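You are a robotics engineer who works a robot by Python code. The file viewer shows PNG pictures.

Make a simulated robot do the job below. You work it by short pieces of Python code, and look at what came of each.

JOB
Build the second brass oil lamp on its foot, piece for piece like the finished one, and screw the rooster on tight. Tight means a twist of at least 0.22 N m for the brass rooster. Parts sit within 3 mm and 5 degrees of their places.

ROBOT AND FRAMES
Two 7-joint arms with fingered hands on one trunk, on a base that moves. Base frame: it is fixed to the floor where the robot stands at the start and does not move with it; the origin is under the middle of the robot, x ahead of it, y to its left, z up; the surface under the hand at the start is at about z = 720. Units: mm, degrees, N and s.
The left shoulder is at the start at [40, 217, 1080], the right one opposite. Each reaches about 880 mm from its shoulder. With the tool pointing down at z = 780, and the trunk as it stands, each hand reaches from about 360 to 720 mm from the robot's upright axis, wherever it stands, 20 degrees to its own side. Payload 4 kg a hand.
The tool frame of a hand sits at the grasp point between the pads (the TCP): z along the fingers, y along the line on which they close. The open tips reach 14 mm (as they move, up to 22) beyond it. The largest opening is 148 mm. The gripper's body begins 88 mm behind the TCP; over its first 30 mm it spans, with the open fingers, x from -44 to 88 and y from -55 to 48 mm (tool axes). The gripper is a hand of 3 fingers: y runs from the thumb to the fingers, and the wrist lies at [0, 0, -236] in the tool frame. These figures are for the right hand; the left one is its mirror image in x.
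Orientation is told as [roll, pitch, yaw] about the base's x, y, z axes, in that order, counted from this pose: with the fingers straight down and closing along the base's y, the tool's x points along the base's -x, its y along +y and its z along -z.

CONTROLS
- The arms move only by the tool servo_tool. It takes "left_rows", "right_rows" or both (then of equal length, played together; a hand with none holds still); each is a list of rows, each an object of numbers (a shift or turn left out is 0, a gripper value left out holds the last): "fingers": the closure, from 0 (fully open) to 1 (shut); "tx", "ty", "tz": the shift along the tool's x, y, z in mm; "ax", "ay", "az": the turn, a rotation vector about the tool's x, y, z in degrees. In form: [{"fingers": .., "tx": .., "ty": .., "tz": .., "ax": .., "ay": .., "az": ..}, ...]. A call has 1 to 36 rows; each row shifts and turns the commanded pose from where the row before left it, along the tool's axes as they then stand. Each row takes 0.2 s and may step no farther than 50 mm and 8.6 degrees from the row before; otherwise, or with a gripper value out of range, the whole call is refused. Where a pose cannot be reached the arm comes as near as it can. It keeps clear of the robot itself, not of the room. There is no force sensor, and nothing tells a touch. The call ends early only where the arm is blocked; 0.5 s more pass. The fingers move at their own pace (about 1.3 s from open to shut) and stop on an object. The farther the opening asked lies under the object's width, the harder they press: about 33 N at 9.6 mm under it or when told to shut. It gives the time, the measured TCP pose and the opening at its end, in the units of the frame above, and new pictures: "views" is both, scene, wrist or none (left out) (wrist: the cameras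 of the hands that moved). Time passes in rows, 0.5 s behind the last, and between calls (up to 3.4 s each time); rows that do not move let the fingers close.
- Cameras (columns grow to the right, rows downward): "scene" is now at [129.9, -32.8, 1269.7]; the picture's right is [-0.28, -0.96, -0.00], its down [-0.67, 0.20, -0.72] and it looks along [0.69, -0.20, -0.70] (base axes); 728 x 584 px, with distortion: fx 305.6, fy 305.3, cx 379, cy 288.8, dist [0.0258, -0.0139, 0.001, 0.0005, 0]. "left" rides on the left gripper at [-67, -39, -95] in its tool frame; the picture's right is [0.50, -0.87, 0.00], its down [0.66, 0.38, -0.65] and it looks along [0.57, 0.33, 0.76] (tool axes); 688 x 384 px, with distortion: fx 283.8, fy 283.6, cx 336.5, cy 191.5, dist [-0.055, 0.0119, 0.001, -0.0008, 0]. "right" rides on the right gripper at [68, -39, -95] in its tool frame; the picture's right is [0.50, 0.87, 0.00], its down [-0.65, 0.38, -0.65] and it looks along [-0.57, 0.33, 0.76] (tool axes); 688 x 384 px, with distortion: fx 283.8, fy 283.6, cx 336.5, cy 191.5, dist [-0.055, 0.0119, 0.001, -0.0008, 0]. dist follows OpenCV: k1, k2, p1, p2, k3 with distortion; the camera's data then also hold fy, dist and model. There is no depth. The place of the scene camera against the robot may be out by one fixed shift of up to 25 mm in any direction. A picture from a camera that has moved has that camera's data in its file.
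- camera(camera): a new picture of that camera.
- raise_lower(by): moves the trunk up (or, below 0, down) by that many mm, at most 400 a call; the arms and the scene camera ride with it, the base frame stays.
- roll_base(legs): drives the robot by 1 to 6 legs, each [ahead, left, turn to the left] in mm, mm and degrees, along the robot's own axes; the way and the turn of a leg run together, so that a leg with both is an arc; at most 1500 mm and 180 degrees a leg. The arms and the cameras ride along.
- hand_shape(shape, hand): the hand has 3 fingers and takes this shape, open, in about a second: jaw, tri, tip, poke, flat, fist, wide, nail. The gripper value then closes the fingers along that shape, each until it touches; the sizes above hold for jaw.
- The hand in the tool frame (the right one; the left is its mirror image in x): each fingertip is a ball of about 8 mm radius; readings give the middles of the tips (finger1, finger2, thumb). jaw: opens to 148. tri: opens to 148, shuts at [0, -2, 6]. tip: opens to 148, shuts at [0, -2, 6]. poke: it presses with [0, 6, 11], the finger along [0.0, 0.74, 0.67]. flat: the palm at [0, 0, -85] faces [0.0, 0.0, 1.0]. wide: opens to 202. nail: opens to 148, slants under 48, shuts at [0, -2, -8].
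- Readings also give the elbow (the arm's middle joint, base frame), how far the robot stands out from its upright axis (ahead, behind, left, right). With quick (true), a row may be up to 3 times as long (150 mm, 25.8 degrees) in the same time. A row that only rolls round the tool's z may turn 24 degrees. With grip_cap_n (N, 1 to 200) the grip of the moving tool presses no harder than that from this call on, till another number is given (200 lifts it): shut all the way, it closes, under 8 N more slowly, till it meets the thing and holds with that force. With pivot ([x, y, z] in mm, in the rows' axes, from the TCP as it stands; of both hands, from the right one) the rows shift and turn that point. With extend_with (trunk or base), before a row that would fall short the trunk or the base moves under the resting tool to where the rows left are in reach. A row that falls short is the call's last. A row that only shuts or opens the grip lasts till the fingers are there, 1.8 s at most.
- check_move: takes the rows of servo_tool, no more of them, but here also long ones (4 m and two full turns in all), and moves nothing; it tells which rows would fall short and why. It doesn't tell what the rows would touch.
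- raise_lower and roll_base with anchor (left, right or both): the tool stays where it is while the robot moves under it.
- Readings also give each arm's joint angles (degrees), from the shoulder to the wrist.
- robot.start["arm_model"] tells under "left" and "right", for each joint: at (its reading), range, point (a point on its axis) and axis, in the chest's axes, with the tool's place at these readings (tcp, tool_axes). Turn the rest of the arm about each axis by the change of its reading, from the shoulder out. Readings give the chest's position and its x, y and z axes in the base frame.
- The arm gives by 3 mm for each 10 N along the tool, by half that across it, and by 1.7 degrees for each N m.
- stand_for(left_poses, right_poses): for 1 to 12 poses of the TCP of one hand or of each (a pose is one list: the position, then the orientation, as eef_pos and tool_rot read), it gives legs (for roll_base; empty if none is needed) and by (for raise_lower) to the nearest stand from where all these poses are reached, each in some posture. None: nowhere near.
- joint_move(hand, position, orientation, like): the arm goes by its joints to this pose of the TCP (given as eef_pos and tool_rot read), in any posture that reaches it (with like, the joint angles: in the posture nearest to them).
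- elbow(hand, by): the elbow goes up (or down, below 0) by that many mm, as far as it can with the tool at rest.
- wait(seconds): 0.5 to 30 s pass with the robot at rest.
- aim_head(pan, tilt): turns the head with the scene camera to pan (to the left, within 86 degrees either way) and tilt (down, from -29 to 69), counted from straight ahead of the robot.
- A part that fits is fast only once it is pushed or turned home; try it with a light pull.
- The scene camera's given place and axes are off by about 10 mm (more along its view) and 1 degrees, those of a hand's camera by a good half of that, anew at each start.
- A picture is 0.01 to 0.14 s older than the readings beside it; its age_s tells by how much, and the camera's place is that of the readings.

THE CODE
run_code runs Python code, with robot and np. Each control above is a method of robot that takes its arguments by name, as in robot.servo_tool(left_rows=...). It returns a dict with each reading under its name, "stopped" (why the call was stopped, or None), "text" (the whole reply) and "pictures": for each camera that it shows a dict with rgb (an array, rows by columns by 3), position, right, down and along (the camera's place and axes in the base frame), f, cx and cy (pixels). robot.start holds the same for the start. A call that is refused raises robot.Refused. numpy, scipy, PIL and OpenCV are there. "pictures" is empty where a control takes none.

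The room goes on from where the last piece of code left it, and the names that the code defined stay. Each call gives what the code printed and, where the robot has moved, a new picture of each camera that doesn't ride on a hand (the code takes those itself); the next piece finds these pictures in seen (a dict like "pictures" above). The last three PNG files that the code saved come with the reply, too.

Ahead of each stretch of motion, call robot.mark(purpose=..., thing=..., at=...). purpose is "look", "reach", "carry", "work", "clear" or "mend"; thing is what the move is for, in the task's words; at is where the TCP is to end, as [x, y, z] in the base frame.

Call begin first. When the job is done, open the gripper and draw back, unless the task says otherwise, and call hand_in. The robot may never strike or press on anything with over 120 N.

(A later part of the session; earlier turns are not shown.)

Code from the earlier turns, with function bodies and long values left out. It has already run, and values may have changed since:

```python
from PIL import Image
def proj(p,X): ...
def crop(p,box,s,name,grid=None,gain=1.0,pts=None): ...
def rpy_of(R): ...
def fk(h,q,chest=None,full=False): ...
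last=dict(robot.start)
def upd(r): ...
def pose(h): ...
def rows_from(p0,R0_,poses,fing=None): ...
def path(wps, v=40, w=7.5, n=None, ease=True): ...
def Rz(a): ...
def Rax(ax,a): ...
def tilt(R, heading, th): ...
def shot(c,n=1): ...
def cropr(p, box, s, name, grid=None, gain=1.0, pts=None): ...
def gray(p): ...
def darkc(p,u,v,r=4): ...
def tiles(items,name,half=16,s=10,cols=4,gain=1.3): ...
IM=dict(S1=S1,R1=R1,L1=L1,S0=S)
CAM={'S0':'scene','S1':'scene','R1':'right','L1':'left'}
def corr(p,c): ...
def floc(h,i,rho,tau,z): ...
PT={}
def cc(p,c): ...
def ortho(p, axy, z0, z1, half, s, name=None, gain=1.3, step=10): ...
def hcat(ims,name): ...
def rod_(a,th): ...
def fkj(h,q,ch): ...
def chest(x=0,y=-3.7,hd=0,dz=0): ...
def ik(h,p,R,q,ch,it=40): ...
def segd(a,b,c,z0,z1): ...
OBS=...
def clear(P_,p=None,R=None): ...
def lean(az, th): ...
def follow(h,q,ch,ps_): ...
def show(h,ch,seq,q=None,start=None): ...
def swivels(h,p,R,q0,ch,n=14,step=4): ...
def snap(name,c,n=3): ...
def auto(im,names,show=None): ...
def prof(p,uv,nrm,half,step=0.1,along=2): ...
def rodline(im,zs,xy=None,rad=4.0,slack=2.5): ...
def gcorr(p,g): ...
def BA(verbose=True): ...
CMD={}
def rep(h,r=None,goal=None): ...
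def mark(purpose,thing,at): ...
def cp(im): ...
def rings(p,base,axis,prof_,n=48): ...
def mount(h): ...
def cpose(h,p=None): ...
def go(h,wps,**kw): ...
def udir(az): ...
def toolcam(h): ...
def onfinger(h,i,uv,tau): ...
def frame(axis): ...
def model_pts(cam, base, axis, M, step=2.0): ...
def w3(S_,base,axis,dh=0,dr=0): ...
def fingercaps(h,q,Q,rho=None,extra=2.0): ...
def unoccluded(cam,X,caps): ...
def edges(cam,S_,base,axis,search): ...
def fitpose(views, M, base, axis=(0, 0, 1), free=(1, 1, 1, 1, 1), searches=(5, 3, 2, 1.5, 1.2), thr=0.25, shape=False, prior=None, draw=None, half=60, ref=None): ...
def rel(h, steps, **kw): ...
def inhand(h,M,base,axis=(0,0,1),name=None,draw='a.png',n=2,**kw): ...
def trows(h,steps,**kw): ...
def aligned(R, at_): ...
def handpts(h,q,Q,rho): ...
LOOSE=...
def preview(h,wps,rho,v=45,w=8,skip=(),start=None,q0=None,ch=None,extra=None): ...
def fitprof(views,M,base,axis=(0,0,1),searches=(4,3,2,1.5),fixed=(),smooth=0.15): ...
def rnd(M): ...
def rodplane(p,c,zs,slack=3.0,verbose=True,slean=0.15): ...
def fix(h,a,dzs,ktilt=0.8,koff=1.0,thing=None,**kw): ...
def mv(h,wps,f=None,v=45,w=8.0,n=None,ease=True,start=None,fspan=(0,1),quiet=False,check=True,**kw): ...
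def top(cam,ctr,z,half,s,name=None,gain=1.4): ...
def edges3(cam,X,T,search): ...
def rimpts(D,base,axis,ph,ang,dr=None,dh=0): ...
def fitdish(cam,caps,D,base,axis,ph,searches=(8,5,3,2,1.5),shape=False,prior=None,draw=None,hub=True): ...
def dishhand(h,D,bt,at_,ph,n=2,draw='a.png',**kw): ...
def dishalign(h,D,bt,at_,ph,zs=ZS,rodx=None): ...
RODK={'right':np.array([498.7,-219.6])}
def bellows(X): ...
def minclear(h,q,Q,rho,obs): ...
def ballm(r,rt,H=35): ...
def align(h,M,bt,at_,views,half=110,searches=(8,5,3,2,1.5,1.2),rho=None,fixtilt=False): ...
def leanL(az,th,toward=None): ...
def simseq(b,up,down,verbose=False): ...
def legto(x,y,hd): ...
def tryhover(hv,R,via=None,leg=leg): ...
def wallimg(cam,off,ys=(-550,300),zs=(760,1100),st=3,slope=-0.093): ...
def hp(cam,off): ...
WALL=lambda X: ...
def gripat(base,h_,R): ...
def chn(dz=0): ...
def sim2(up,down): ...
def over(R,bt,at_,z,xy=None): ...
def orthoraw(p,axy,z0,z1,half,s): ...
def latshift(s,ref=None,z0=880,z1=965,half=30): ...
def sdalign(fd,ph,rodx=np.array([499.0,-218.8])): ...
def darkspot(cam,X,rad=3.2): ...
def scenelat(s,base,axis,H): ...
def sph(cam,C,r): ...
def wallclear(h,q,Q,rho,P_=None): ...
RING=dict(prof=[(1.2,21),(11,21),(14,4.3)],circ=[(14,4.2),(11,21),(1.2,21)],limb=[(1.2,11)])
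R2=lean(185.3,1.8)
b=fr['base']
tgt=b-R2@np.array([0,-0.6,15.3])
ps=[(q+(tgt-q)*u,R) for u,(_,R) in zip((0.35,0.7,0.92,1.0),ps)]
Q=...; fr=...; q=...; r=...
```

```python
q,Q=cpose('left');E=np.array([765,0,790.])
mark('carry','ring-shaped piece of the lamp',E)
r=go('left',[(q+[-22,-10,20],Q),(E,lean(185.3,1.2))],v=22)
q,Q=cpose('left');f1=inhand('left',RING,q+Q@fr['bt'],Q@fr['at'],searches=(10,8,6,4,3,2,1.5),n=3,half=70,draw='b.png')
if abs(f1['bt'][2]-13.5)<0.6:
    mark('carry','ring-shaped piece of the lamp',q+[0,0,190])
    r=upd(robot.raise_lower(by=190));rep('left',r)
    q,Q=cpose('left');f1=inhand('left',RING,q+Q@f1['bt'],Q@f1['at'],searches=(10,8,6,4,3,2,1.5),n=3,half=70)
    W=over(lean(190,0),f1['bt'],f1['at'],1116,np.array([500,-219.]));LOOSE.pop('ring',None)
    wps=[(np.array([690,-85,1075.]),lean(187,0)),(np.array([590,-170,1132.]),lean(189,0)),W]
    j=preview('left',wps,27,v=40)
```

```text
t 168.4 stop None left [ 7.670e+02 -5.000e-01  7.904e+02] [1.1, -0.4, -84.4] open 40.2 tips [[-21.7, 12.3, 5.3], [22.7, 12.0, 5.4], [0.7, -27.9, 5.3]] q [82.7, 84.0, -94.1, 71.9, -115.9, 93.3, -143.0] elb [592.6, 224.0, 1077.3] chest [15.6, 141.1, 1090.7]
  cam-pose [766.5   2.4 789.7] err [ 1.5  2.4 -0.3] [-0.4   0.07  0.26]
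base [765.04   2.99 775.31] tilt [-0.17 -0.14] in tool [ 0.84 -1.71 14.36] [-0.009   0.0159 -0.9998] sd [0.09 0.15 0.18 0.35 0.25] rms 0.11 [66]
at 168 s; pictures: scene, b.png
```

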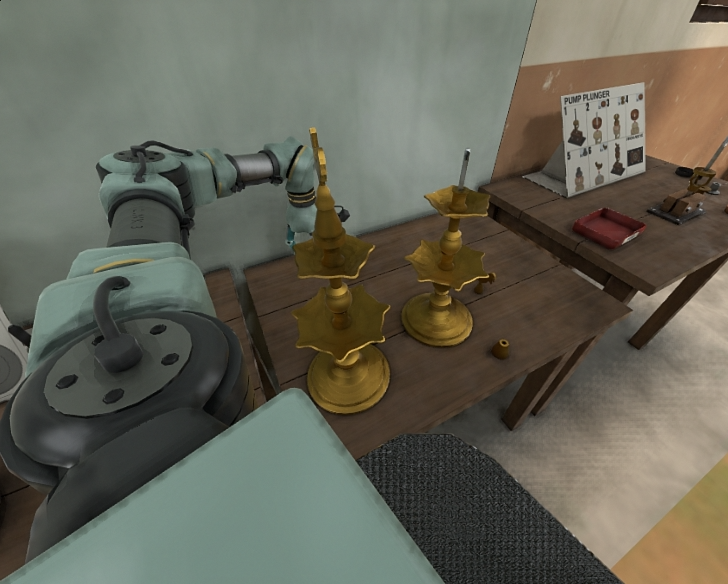

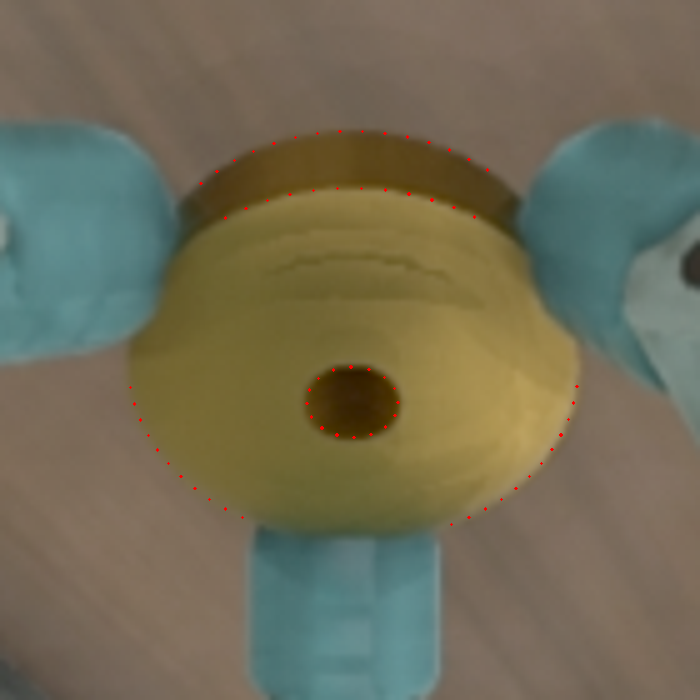

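```python
def ringpix(p):
    g=p['rgb'].astype(float)[...,:2].mean(2);Y,X=np.mgrid[174:200,322:352];v=g[Y,X];bg=np.percentile(v,70);w=np.clip((bg-v)/(bg-v.min())-0.45,0,0.3)
    col=g[136:152,334:340].mean(1);d=np.diff(col);k=d.argmax();e=136+k+0.5+(d[k+1]-d[k-1])/(2*(2*d[k]-d[k-1]-d[k+1]))
    return np.round([(w*X).sum()/w.sum(),(w*Y).sum()/w.sum(),e],2)
print(ringpix(fr['p']),ringpix(f1['p']),ringpix(shot('left',3)))
hcat([crop(x,(280,120,400,230),6,None,10,1.3) for x in(fr['p'],f1['p'])],'d.png')
```

```text
[336.45 186.04 143.3 ] [337.19 185.94 143.34] [337.19 185.95 143.36]
at 168 s; pictures: d.png
```

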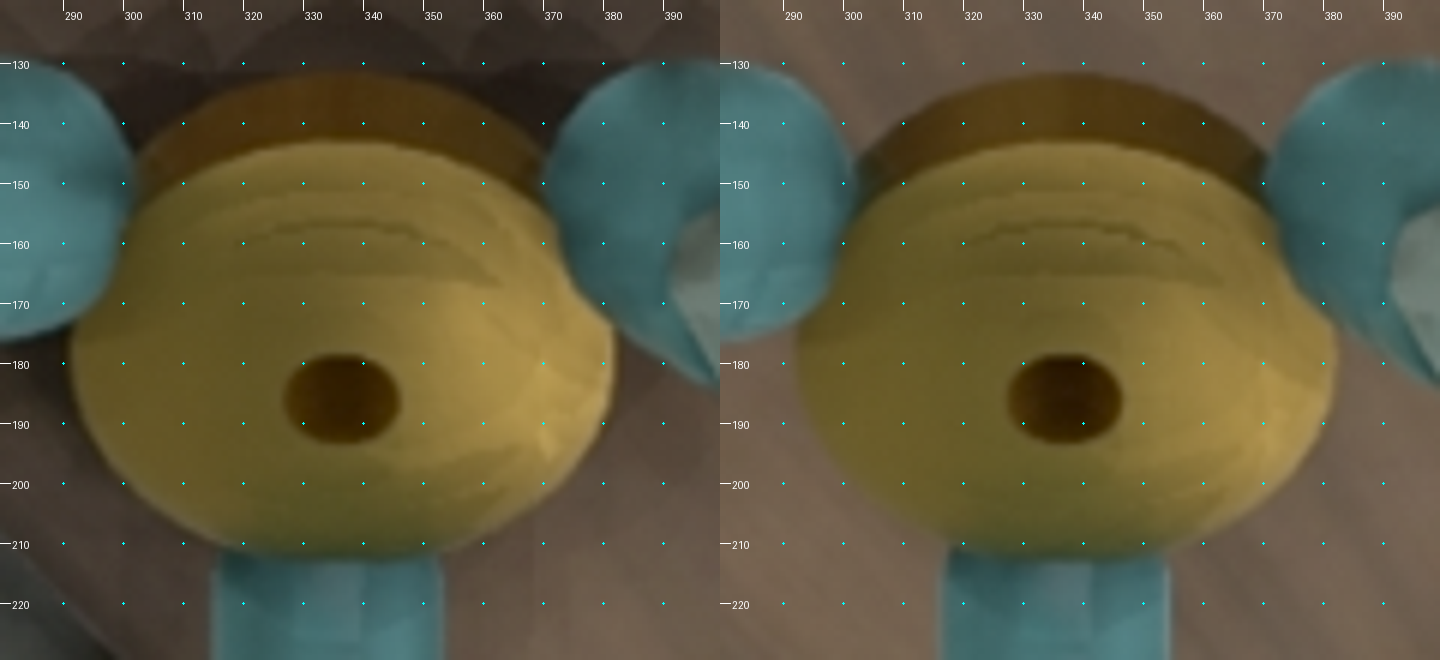

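```python
q,Q=cpose('left');mark('carry','ring-shaped piece of the lamp',q+[0,0,190])
r=upd(robot.raise_lower(by=190));rep('left',r)
px=ringpix(shot('left',3));print(px)
BT=np.array([0.5,-1.75,13.7]);AT=np.array([-0.003,0.012,-1.0])
W=over(lean(190,0),BT,AT,1116,np.array([500,-219.]));LOOSE.pop('ring',None)
wps=[(np.array([690,-85,1075.]),lean(187,0)),(np.array([590,-170,1132.]),lean(189,0)),W]
j=preview('left',wps,27,v=40)
```

```text
t 171.4 stop None left [766.5  -1.4 978.3] [1.1, -0.3, -84.4] open 40.6 tips [[-21.7, 12.3, 5.3], [22.7, 12.0, 5.4], [0.7, -27.9, 5.3]] q [81.3, 84.0, -92.0, 71.8, -116.6, 94.1, -143.3] elb [595.9, 221.8, 1266.4] chest [16.0, 140.8, 1278.1]
[337.08 186.07 143.42]
0 [758. -10. 992.] hand {} low 976 arm {} q [  83   83  -91   74 -119   98 -142] e0
1 [ 741.  -30. 1018.] hand {} low 1002 arm {} q [  87   82  -90   77 -123  104 -141] e0
2 [ 723.  -51. 1042.] hand {} low 1026 arm {} q [  90   81  -89   79 -126  110 -139] e0
3 [ 703.  -72. 1063.] hand {} low 1048 arm {} q [  93   78  -89   82 -128  115 -137] e0
4 [ 681.  -94. 1083.] hand {} low 1067 arm {} q [  95   76  -88   84 -130  119 -134] e0
5 [ 658. -115. 1101.] hand {} low 1086 arm {} q [  97   73  -88   85 -131  123 -131] e0
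6 [ 634. -137. 1118.] hand {} low 1103 arm {} q [  99   70  -87   87 -132  126 -128] e0
7 [ 607. -158. 1130.] hand {} low 1114 arm {} q [ 100   67  -87   88 -132  128 -123] e0
8 [ 577. -179. 1132.] hand {} low 1116 arm {} q [  99   63  -85   90 -132  128 -118] e0
9 [ 546. -197. 1132.] hand {'rod': 22} low 1116 arm {} q [  98   60  -84   93 -132  128 -112] e0
10 [ 513. -214. 1130.] hand {'rod': 14} low 1114 arm {} q [  96   56  -83   95 -132  129 -106] e0
11 [ 502. -219. 1130.] hand {'rod': 20} low 1114 arm {} q [  96   55  -82   95 -132  129 -104] e0
at 171 s; pictures: scene
```

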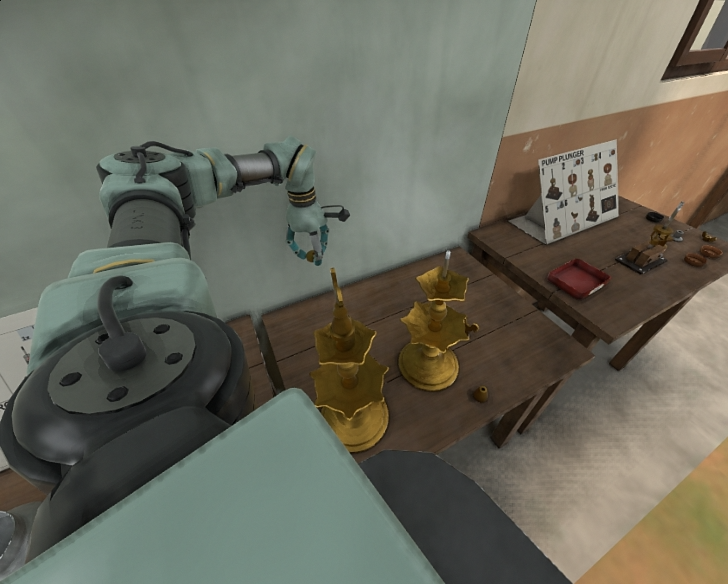

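```python
SREF=shot('scene',8);ZB=[1086,1088,1090,1092,1094,1096];P0REF=rodplane(SREF,'scene',ZB)[0]
W=over(lean(200,0),BT,AT,1116.5,np.array([500,-219.5]))
wps=[(np.array([690,-85,1075.]),lean(190,0)),(np.array([590,-170,1134.]),lean(196,0)),W]
mark('carry','ring-shaped piece of the lamp',W[0])
r=go('left',wps,v=40)
p=shot('left',3);s=shot('scene',8);print(ringpix(p),latshift(s,z0=850,z1=935,half=60))
Image.fromarray(p['rgb']).resize((1376,768),Image.LANCZOS).save('l.png')
a=align('left',RING,BT,AT,[(p,'left',[1050,1056,1062,1068,1074]),(s,'scene',[1086,1088,1090,1092])],fixtilt=True)
```

```text
rod scene at tip [ 499.57 -218.79] lean -0.00 res [-0.   -0.   -0.   -0.    0.09  0.09]
t 174.4 stop None left [ 502.3 -217.4 1129.6] [0.8, 0.1, -70.3] open 40.5 tips [[-22.9, 12.3, 4.9], [21.5, 11.3, 5.3], [0.7, -27.9, 5.3]] q [94.8, 55.7, -81.2, 96.2, -132.9, 129.0, -94.0] elb [574.2, 43.9, 1302.4] chest [15.1, 138.9, 1281.8]
  cam-pose [ 500.9 -216.8 1128.9] err [-0.8  2.6 -1.3] [ 0.18  0.   -0.19]
[336.84 185.54 142.55] (np.float64(0.4), np.float64(0.0), np.float32(0.97627884))
  rod left at tip [ 498.37 -220.49] lean -0.00 res [-0.07  0.06  0.06 -0.06 -0.  ]
   left base [ 499.34 -216.78 1114.8 ] tilt [-0.41 -0.83] lat -0.27 lat tilt 0.25 n [-0.98  0.19  0.  ] rms 0.10 [65]
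  rod scene at tip [ 500.06 -218.16] lean -0.00 res [ 0.22  0.03 -0.06 -0.16]
   scene base [ 501.03 -219.85 1115.05] tilt [-0.41 -0.83] lat -0.74 lat tilt -0.91 n [0.61 0.79 0.  ] rms 0.10 [58]
offset from rod [ 0.08 -1.  ] tilt [-0.41 -0.83] in tool [ 0.5  -1.65 14.09] [-0.0113  0.0014 -0.9999]
at 174 s; pictures: scene, l.png, a.png
```

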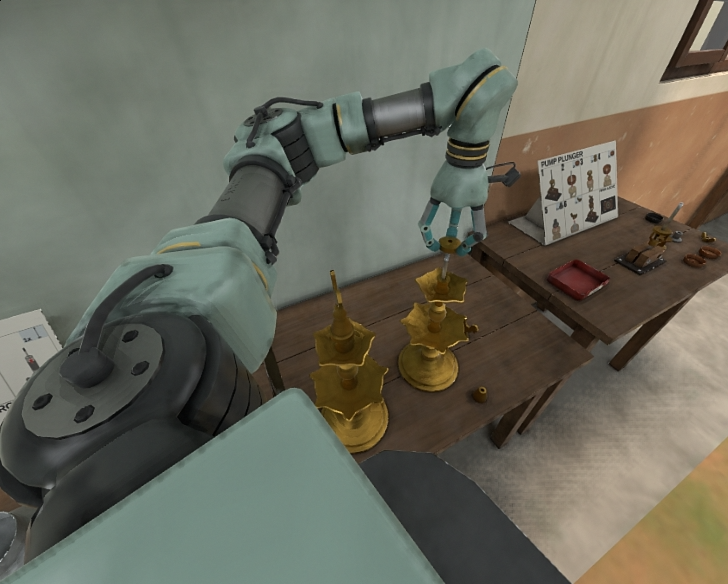

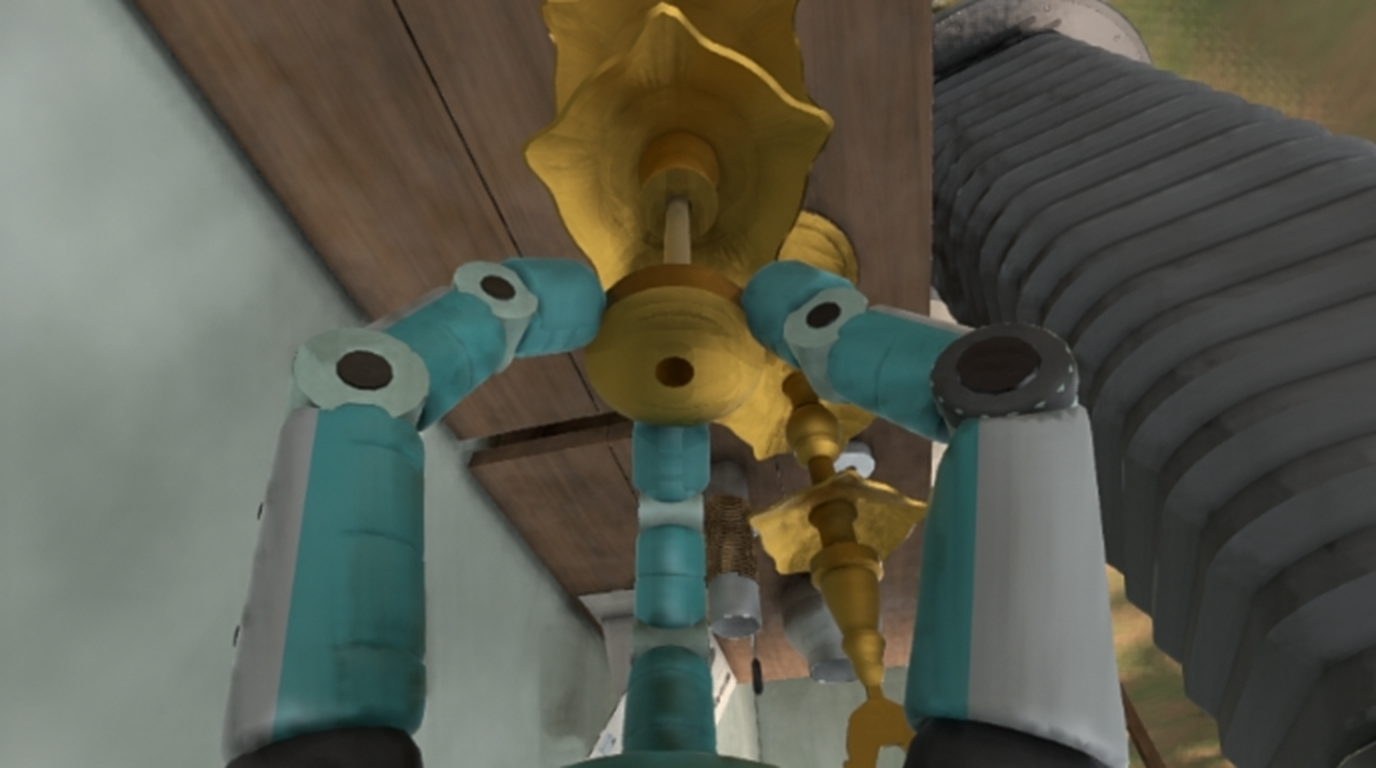

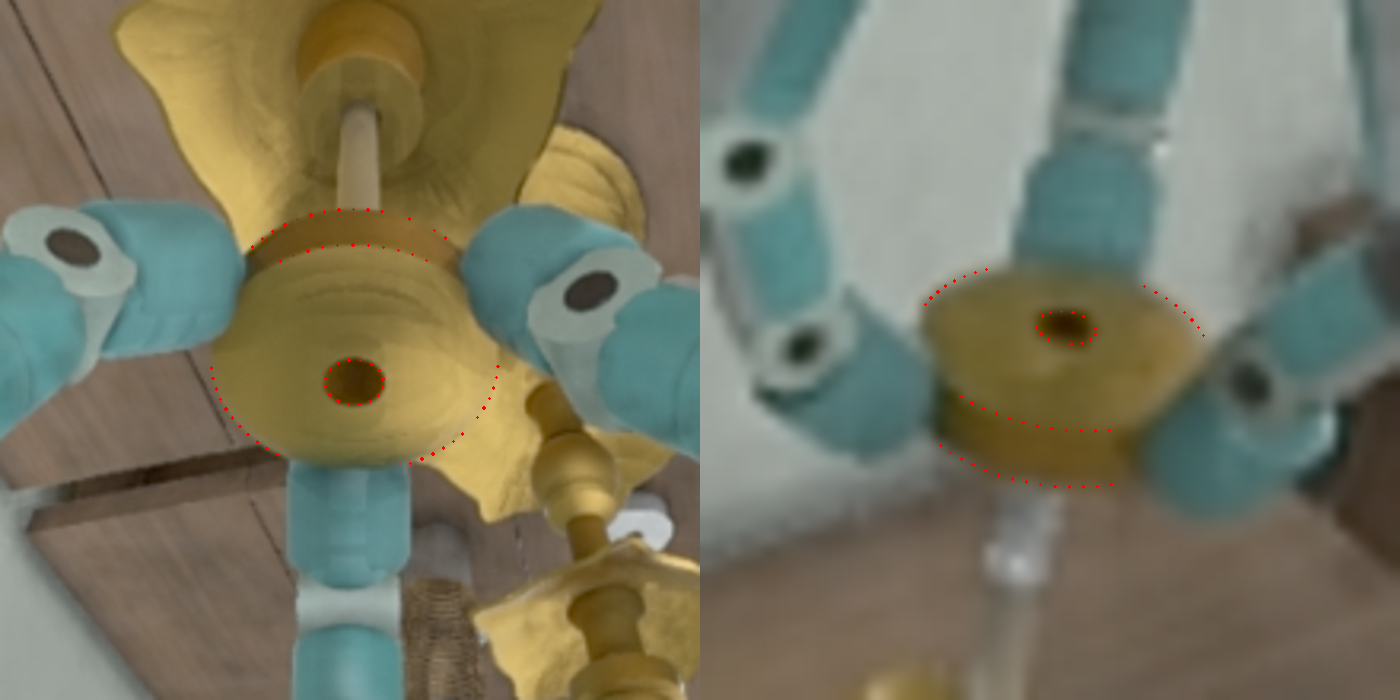

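```python
a['off']=np.array([0.1,-0.5])
r=fix('left',a,[-3,-3],ktilt=0.0,thing='ring-shaped piece of the lamp')
p=shot('left',3);s=shot('scene',8);print(ringpix(p),latshift(s,z0=850,z1=935,half=60))
a=align('left',RING,a['bt'],a['at'],[(p,'left',[1050,1055,1060,1065,1070]),(s,'scene',[1085,1086,1087,1088])],fixtilt=True)
```

```text
t 176.1 stop None left [ 503.2 -220.  1125.4] [0.7, 0.1, -70.3] open 39.8 tips [[-21.6, 11.6, 5.0], [21.5, 11.3, 5.3], [0.7, -27.9, 5.3]] q [94.0, 55.8, -81.1, 96.1, -132.9, 128.3, -93.8] elb [571.7, 43.9, 1298.4] chest [14.9, 138.7, 1281.8]
[336.66 185.68 142.66] (np.float64(0.2), np.float64(0.2), np.float32(0.97528064))
  rod left at tip [ 499.27 -220.64] lean 0.00 res [ 0.    0.    0.    0.   -0.09]
   left base [ 500.37 -218.7  1110.23] tilt [-0.31 -0.52] lat -0.73 lat tilt 0.21 n [-0.98  0.18 -0.  ] rms 0.12 [63]
  rod scene at tip [ 499.99 -218.24] lean 0.00 res [ 0.1   0.    0.   -0.19]
   scene base [ 503.89 -222.51 1107.74] tilt [-0.31 -0.52] lat -1.01 lat tilt -0.60 n [ 0.61  0.79 -0.  ] rms 0.20 [56]
offset from rod [ 0.45 -1.62] tilt [-0.31 -0.52] in tool [ 0.38 -1.59 14.01] [-0.0055  0.0038 -1.    ]
at 176 s; pictures: scene, a.png
```

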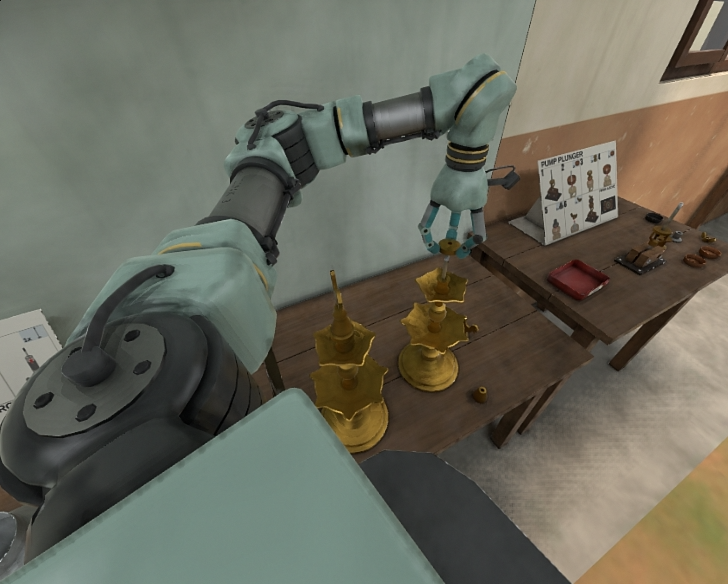

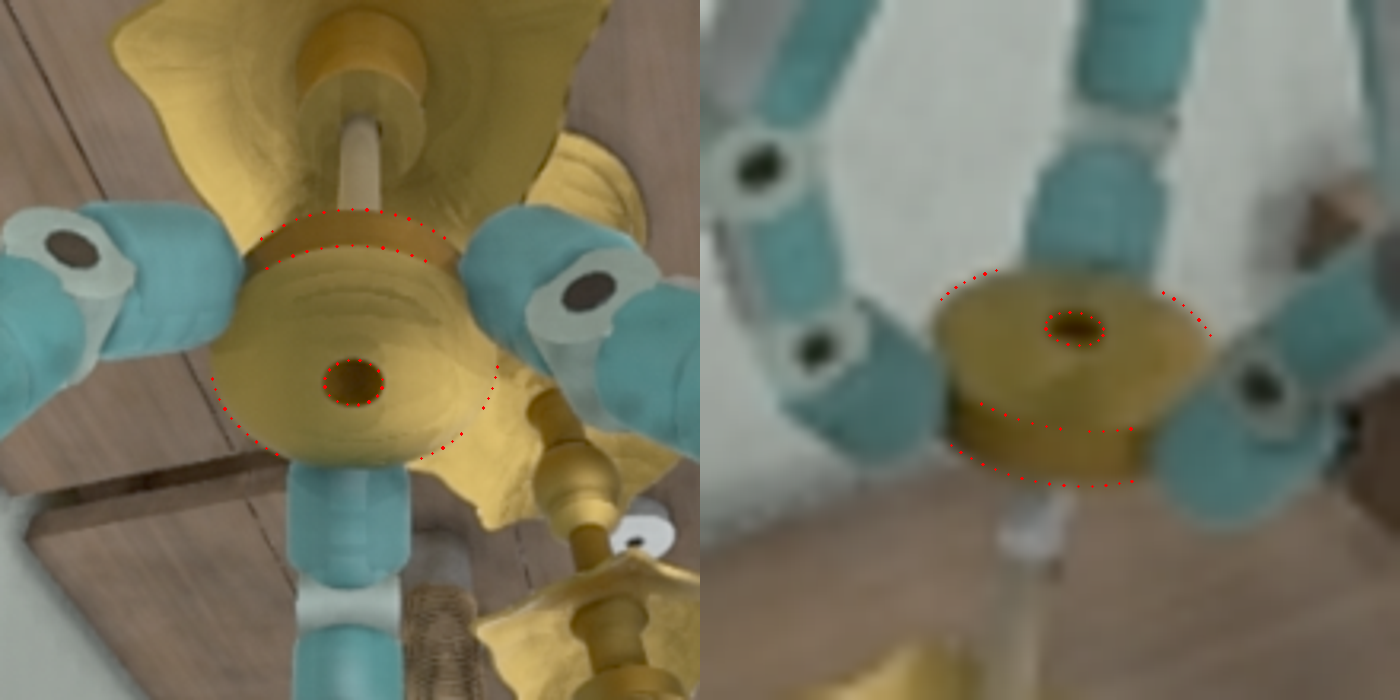

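```python
a['off']=np.array([0.6,-1.2])
r=fix('left',a,[-2,-3,-3,-3,-4],ktilt=0.0,thing='ring-shaped piece of the lamp')
q,Q=cpose('left');f1=inhand('left',RING,q+Q@a['bt'],Q@a['at'],searches=(8,6,4,3,2,1.5),n=3,half=90);print(ringpix(f1['p']))
```

```text
t 177.5 stop None left [ 501.5 -217.  1109.2] [0.7, 0.1, -70.3] open 39.8 tips [[-22.3, 12.0, 4.6], [21.5, 11.3, 5.3], [0.7, -27.9, 5.3]] q [91.7, 56.4, -80.5, 97.4, -132.8, 126.2, -92.0] elb [576.2, 46.4, 1292.3] chest [14.8, 138.7, 1281.8]
base [ 498.91 -216.41 1094.35] tilt [-0.21 -0.55] in tool [ 0.34 -1.59 14.02] [-0.0065  0.0062 -1.    ] sd [0.06 0.17 0.19 0.31 0.27] rms 0.18 [66]
[336.29 185.59 142.65]
at 178 s; pictures: scene, a.png
```

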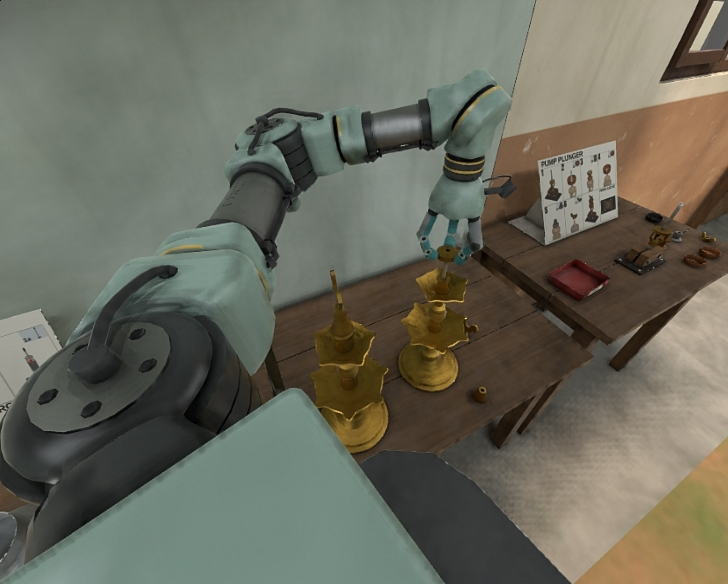

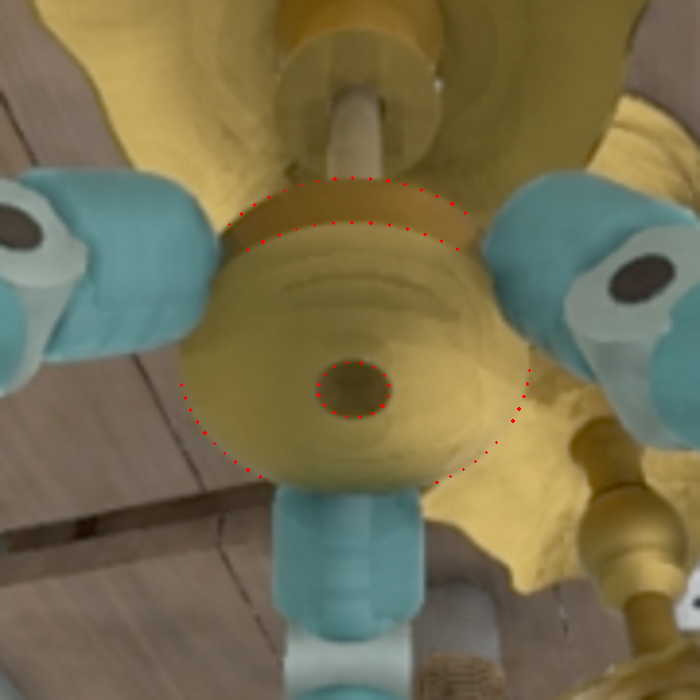

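```python
q,Q=pose('left');D=1053.5-q[2];print(D)
k=np.array([7,13,15,11,6,3.]);k/=k.sum()
mark('carry','ring-shaped piece of the lamp',q+[0,0,D])
r=rel('left',[(np.array([0,-0.3 if i==0 else 0,D*x]),None) for i,x in enumerate(k)])
q,Q=cpose('left');f1=inhand('left',RING,q+Q@f1['bt'],Q@f1['at'],searches=(8,6,4,3,2,1.5),n=3,half=90,draw='b.png')
if abs(f1['bt'][2]-14)<2.5:
    mark('clear','ring-shaped piece of the lamp',q)
    r=trows('left',[((0,0,0),x) for x in(0.71,0.66,0.60)])
    q,Q=cpose('left');f2=inhand('left',RING,q+Q@f1['bt'],Q@f1['at'],searches=(8,6,4,3,2,1.5),n=3,half=90)
    IM['L_ringon']=f2['p'];CAM['L_ringon']='left';Image.fromarray(f2['p']['rgb']).resize((1376,768),Image.LANCZOS).save('l.png')
```

```text
-55.700000000000045
t 179.1 stop None left [ 500.5 -218.2 1055.2] [0.7, 0.0, -70.3] open 39.7 tips [[-22.0, 11.0, 6.1], [21.5, 11.3, 5.3], [0.4, -27.0, 4.8]] q [84.1, 56.7, -79.5, 98.4, -133.2, 118.7, -87.6] elb [577.3, 49.6, 1263.0] chest [14.7, 138.9, 1281.8]
  cam-pose [ 500.1 -217.3 1053.5] moved [ -0.2  -1.  -54.9]
base [ 498.83 -217.87 1039.96] tilt [-0.33  0.34] in tool [-0.14 -1.62 13.57] [ 0.008   0.0094 -0.9999] sd [0.06 0.22 0.23 0.34 0.3 ] rms 0.20 [57]
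t 180.6 stop None left [ 499.2 -218.4 1052.4] [0.7, 0.1, -70.3] open 58.2 tips [[-33.2, 17.9, 6.6], [31.7, 18.7, 5.9], [-0.1, -36.7, 6.4]] q [83.9, 56.8, -79.5, 98.5, -133.2, 118.6, -87.5] elb [575.4, 49.8, 1260.1] chest [14.7, 138.8, 1281.8]
base [ 500.6  -217.12 1040.34] tilt [-0.37  0.33] in tool [-0.69 -1.58 12.  ] [ 0.0095  0.0093 -0.9999] sd [0.04 0.1  0.12 0.21 0.18] rms 0.14 [117]
at 181 s; pictures: scene, b.png, a.png, l.png
```

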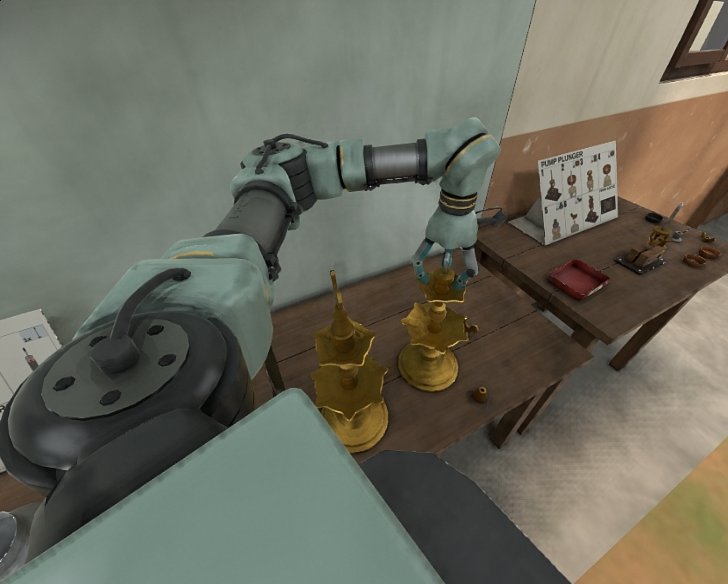

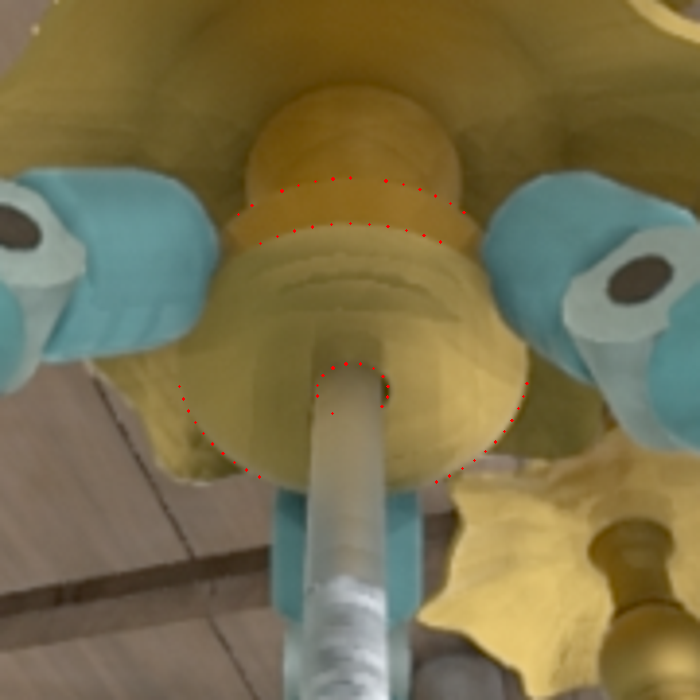

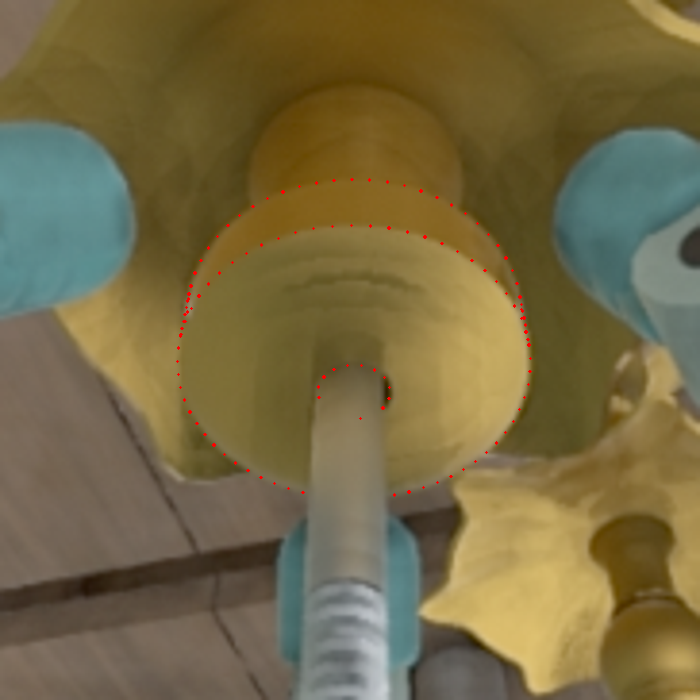

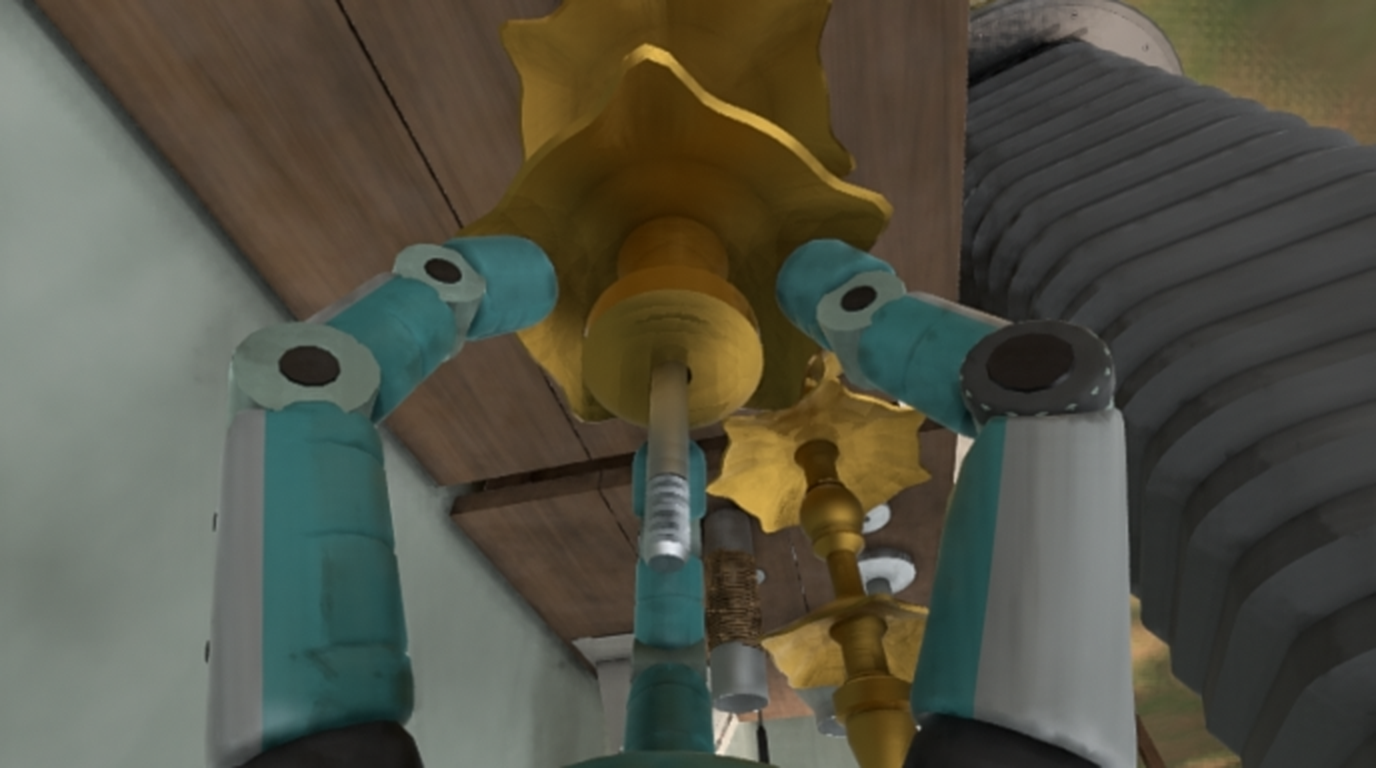

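```python
OBS['rod']+=[(RODK['left'],21,1039,1054)]
qR=np.array(last['right_joint angles']);qLn=np.array(last['left_joint angles']);print(qR,last['robot x, y, heading'],last['chest position'])
DZ=last['chest position'][2]-1083.2
def sim3(b,dz=DZ):
    q=qR.copy();ch=chest(*b,dz);cur=fkj('right',q,ch)[:2];print(b,round(dz),'start',cur[0].round())
    def arm(nm,wps):
        nonlocal q,cur
        o=follow('right',q,ch,path([cur]+[(np.array(p_,float),R) for p_,R in wps],ease=False));q=o[-1][0];cur=fkj('right',q,ch)[:2]
        print('   ',nm,min(clear(P_)['rod'] for _,_,P_ in o),'e',int(max(e for _,e,_ in o)),q.round().astype(int).tolist(),o[-1][2][3].round().astype(int).tolist(),'j6',int(min(j[5] for j,_,_ in o)),int(max(j[5] for j,_,_ in o)))
    arm('cone',[([385,-340,950],lean(320,8)),([365,-295,740],lean(340,0))])
    arm('top',[([365,-320,950],lean(0,0)),([410,-300,1130],lean(50,0)),([499,-219,1140],lean(100,0))]);arm('low',[([499,-219,1070],lean(100,0))])
    arm('rooster',[([499,-219,1130],lean(100,0)),([540,-370,1050],lean(100,0)),([548,-366,736],lean(100,0))])
    arm('top',[([548,-370,1000],lean(100,0)),([530,-300,1135],lean(100,0)),([499,-219,1130],lean(100,0))]);arm('low',[([499,-219,1100],lean(100,0))])
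for b in[(15,-90,0),(10,-30,0),(10,-60,-10)]: sim3(b)
sim3((15,-90,0),100)
```

```text
[ 109.8   58.3  -80.5   96.1 -105.3  131.    76.4] [11.8, 143.4, -71.6] [14.7, 138.8, 1281.8]
(15, -90, 0) 199 start [ 445. -375. 1261.]
    cone 20 e 0 [55, 42, -104, 108, -151, 77, 76] [289, -528, 1110] j6 76 126
    top 43 e 0 [112, 30, -104, 101, -103, 101, -64] [364, -463, 1396] j6 80 105
    low 93 e 0 [104, 31, -106, 103, -108, 95, -59] [375, -465, 1354] j6 94 97
    rooster 20 e 0 [67, 31, -110, 62, -111, 62, -81] [351, -469, 1142] j6 61 99
    top 41 e 0 [111, 30, -105, 101, -104, 100, -63] [365, -463, 1391] j6 65 101
    low 123 e 0 [108, 31, -105, 102, -106, 97, -61] [371, -464, 1373] j6 96 96
(10, -30, 0) 199 start [ 440. -315. 1261.]
    cone 20 e 0 [55, 50, -103, 106, -147, 72, 69] [257, -504, 1127] j6 71 127
    top 43 e 0 [111, 38, -104, 101, -106, 104, -72] [336, -446, 1385] j6 75 109
    low 93 e 0 [104, 39, -105, 104, -111, 97, -67] [346, -449, 1344] j6 97 100
    rooster 20 e 0 [65, 35, -107, 56, -107, 62, -93] [333, -428, 1139] j6 62 102
    top 41 e 0 [111, 38, -105, 102, -107, 103, -72] [338, -447, 1381] j6 65 104
    low 123 e 0 [107, 39, -105, 103, -108, 100, -69] [342, -448, 1363] j6 99 99
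(10, -60, -10) 199 start [ 384. -415. 1261.]
    cone 20 e 0 [58, 35, -104, 100, -146, 77, 64] [240, -507, 1108] j6 76 126
    top 43 e 0 [111, 21, -104, 91, -101, 100, -75] [322, -434, 1398] j6 80 102
    low 93 e 0 [104, 21, -106, 93, -106, 94, -69] [333, -438, 1355] j6 93 96
    rooster 20 e 0 [66, 16, -108, 41, -105, 66, -100] [318, -407, 1125] j6 65 98
    top 41 e 0 [110, 21, -105, 91, -102, 99, -74] [323, -435, 1393] j6 68 100
    low 123 e 0 [107, 21, -106, 92, -103, 96, -71] [328, -437, 1375] j6 96 96
(15, -90, 0) 100 start [ 445. -375. 1162.]
    cone 20 e 0 [66, 47, -103, 122, -147, 88, 75] [299, -551, 1066] j6 88 126
    top 43 e 0 [120, 29, -100, 93, -101, 115, -75] [347, -452, 1345] j6 91 118
    low 93 e 0 [112, 30, -100, 99, -105, 107, -68] [362, -462, 1303] j6 107 110
    rooster 20 e 0 [77, 39, -108, 78, -116, 73, -78] [348, -509, 1103] j6 73 113
    top 41 e 0 [119, 29, -100, 94, -102, 113, -74] [349, -454, 1339] j6 77 115
    low 123 e 0 [116, 30, -100, 96, -103, 110, -71] [356, -459, 1321] j6 110 110
at 181 s; pictures: none, as the robot has not moved
```

```python
leg=legto(10,-40,0);print(leg);x0,y0,h0=last['robot x, y, heading']
q,Q=cpose('left')
def parktest(E,RE):
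    wps=[(q+[0,0,45],Q),(q+[0,0,95],Q),(np.array(E,float),RE)];ps=path([(q,Q)]+wps,ease=False);o=follow('left',qLn,chn(),ps);j=o[-1][0]
    hc=min(minclear('left',p_,R_,37,{'fin':OBS['fin']})['fin'] for p_,R_ in ps)
    print(E,'arm',min(clear(P_)['fin'] for _,_,P_ in o),'hand',hc,'e',round(max(e for _,e,_ in o)),j.round(),'maxj6',round(max(x[0][5] for x in o)),o[-1][2][3].round())
    res=[]
    for u in np.linspace(0,1,25):
        th=leg[2]*u;d=Rz(h0+th/2)@np.array([leg[0],leg[1],0])*u*np.sinc(np.radians(th)/2/np.pi);p_,R_,P_,_=fkj('left',j,chest(x0+d[0],y0+d[1],h0+th,DZ))
        res.append([clear(P_)['fin'],minclear('left',p_,R_,37,{'fin':OBS['fin']})['fin'],WALL(P_).min()])
    print('    ride',np.min(res,0).round(),'end',p_.round());return wps
parktest([499,-218,1235],lean(200,0));parktest([470,-190,1240],leanL(200,15,90));parktest([450,-170,1245],leanL(200,25,90));None
```

```text
[113.03401038459299, -160.01240183163333, 71.6]
[499, -218, 1235] arm 60 hand 145 e 0 [ 111.   52.  -88.   88. -132.  141. -105.] maxj6 141 [ 560.   36. 1371.]
    ride [111. 104. 294.] end [ 504.  310. 1237.]
[470, -190, 1240] arm 61 hand 135 e 0 [ 104.   62.  -71.  109. -129.  131.  -86.] maxj6 131 [ 585.   88. 1335.]
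    ride [103.  74. 293.] end [ 469.  291. 1241.]
[450, -170, 1245] arm 61 hand 110 e 0 [  98.   67.  -61.  122. -126.  123.  -75.] maxj6 130 [ 594.  122. 1317.]
    ride [105.  58. 281.] end [ 443.  278. 1246.]
at 181 s; pictures: none, as the robot has not moved
```

```python
wps=[(q+[0,0,125],Q)];ps=path([(q,Q)]+wps,ease=False);j=follow('left',qLn,chn(),ps)[-1][0];res=[]
for u in np.linspace(0,1,41):
    th=leg[2]*u;d=Rz(h0+th/2)@np.array([leg[0],leg[1],0])*u*np.sinc(np.radians(th)/2/np.pi);ch=chest(x0+d[0],y0+d[1],h0+th,DZ);p_,R_,P_,_=fkj('left',j,ch);pr,Rr,Pr,_=fkj('right',qR,ch)
    m=minclear('left',p_,R_,37,OBS);res.append([clear(P_)['fin'],m['fin'],m['rod'],m['tube'],WALL(P_).min(),clear(Pr)['rod'],minclear('right',pr,Rr,30,OBS)['rod']])
res=np.min(res,0);print(res.round(),p_.round(),pr.round())
if res.min()>45:
    mark('clear','ring-shaped piece of the lamp',wps[0][0])
    r=go('left',wps,v=35)
    print(last['left_joint angles'],last['left_elbow'])
```

```text
[ 92.  82.  62. 238. 294. 314. 172.] [ 503.  313. 1179.] [ 440. -325. 1261.]
t 182.1 stop None left [ 499.3 -216.1 1180.1] [0.7, 0.1, -70.3] open 58.4 tips [[-33.2, 17.9, 6.6], [31.7, 18.7, 5.9], [0.1, -37.8, 5.8]] q [103.5, 54.6, -85.0, 93.9, -131.2, 134.1, -97.7] elb [568.0, 45.9, 1338.2] chest [14.7, 138.8, 1281.8]
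  cam-pose [ 498.2 -215.5 1179.4] err [-3.5  0.5  2.1] [-0.08  0.12 -0.05]
[103.5, 54.6, -85.0, 93.9, -131.2, 134.1, -97.7] [568.0, 45.9, 1338.2]
at 182 s; pictures: scene
```

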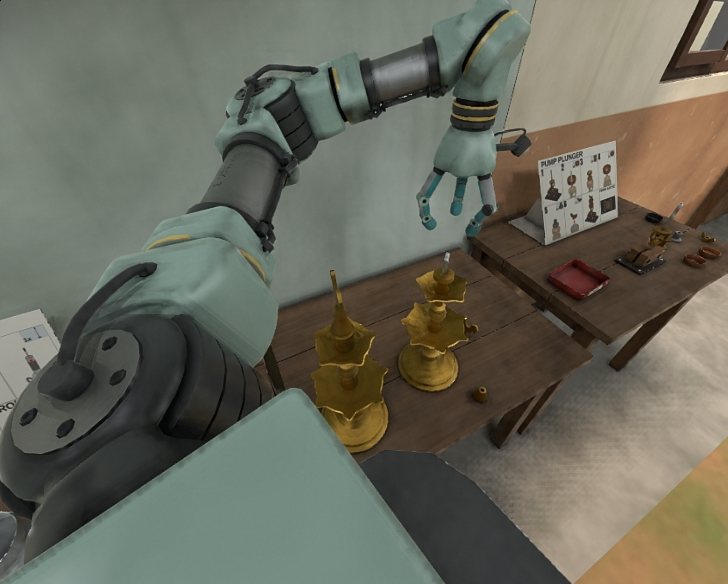

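```python
mark('reach','cone-shaped piece of the lamp',[440,-325,1261])
r=upd(robot.roll_base(legs=[leg]));rep('right',r);rep('left',r);print(last['robot x, y, heading'])
mark('look','the new lamp, the cone and the rooster',pose('right')[0])
r=upd(robot.aim_head(pan=-22,tilt=44))
s=shot('scene',6);IM['S_C0']=s;CAM['S_C0']='scene';cs=cc(s,'scene');print(cs['position'])
pts=np.array([PT['tip'],[365.3,-295.5,754],[439.1,16.7,1116],[548,-366,720]])
crop(cs,(150,150,600,520),3,'s.png',None,1.3,proj(cs,pts))
p=shot('right',3);IM['R_C0']=p;CAM['R_C0']='right';Image.fromarray(p['rgb']).resize((1376,768),Image.LANCZOS).save('l.png')
```

```text
t 185.5 stop None right [ 443.2 -331.9 1259.5] [20.2, 0.1, 13.3] open 45.1 tips [[26.2, 14.6, 6.3], [-25.9, 15.4, 4.8], [0.2, -30.1, 6.1]] q [109.8, 58.5, -80.3, 96.7, -105.2, 131.0, 76.8] elb [250.6, -557.7, 1356.5] chest [18.7, -39.9, 1282.7]
t 185.5 stop None left [ 509.2  302.4 1180.5] [0.6, 0.1, 0.7] open 58.4 tips [[-33.2, 17.9, 6.6], [31.7, 18.7, 5.9], [0.1, -37.8, 5.8]] q [103.6, 55.0, -84.9, 94.4, -131.1, 134.1, -97.5] elb [284.1, 455.9, 1339.8] chest [18.7, -39.9, 1282.7]
[10.6, -37.0, -0.6]
[ 126.87655699  -79.63192429 1458.07774758]
at 187 s; pictures: scene, s.png, l.png
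```

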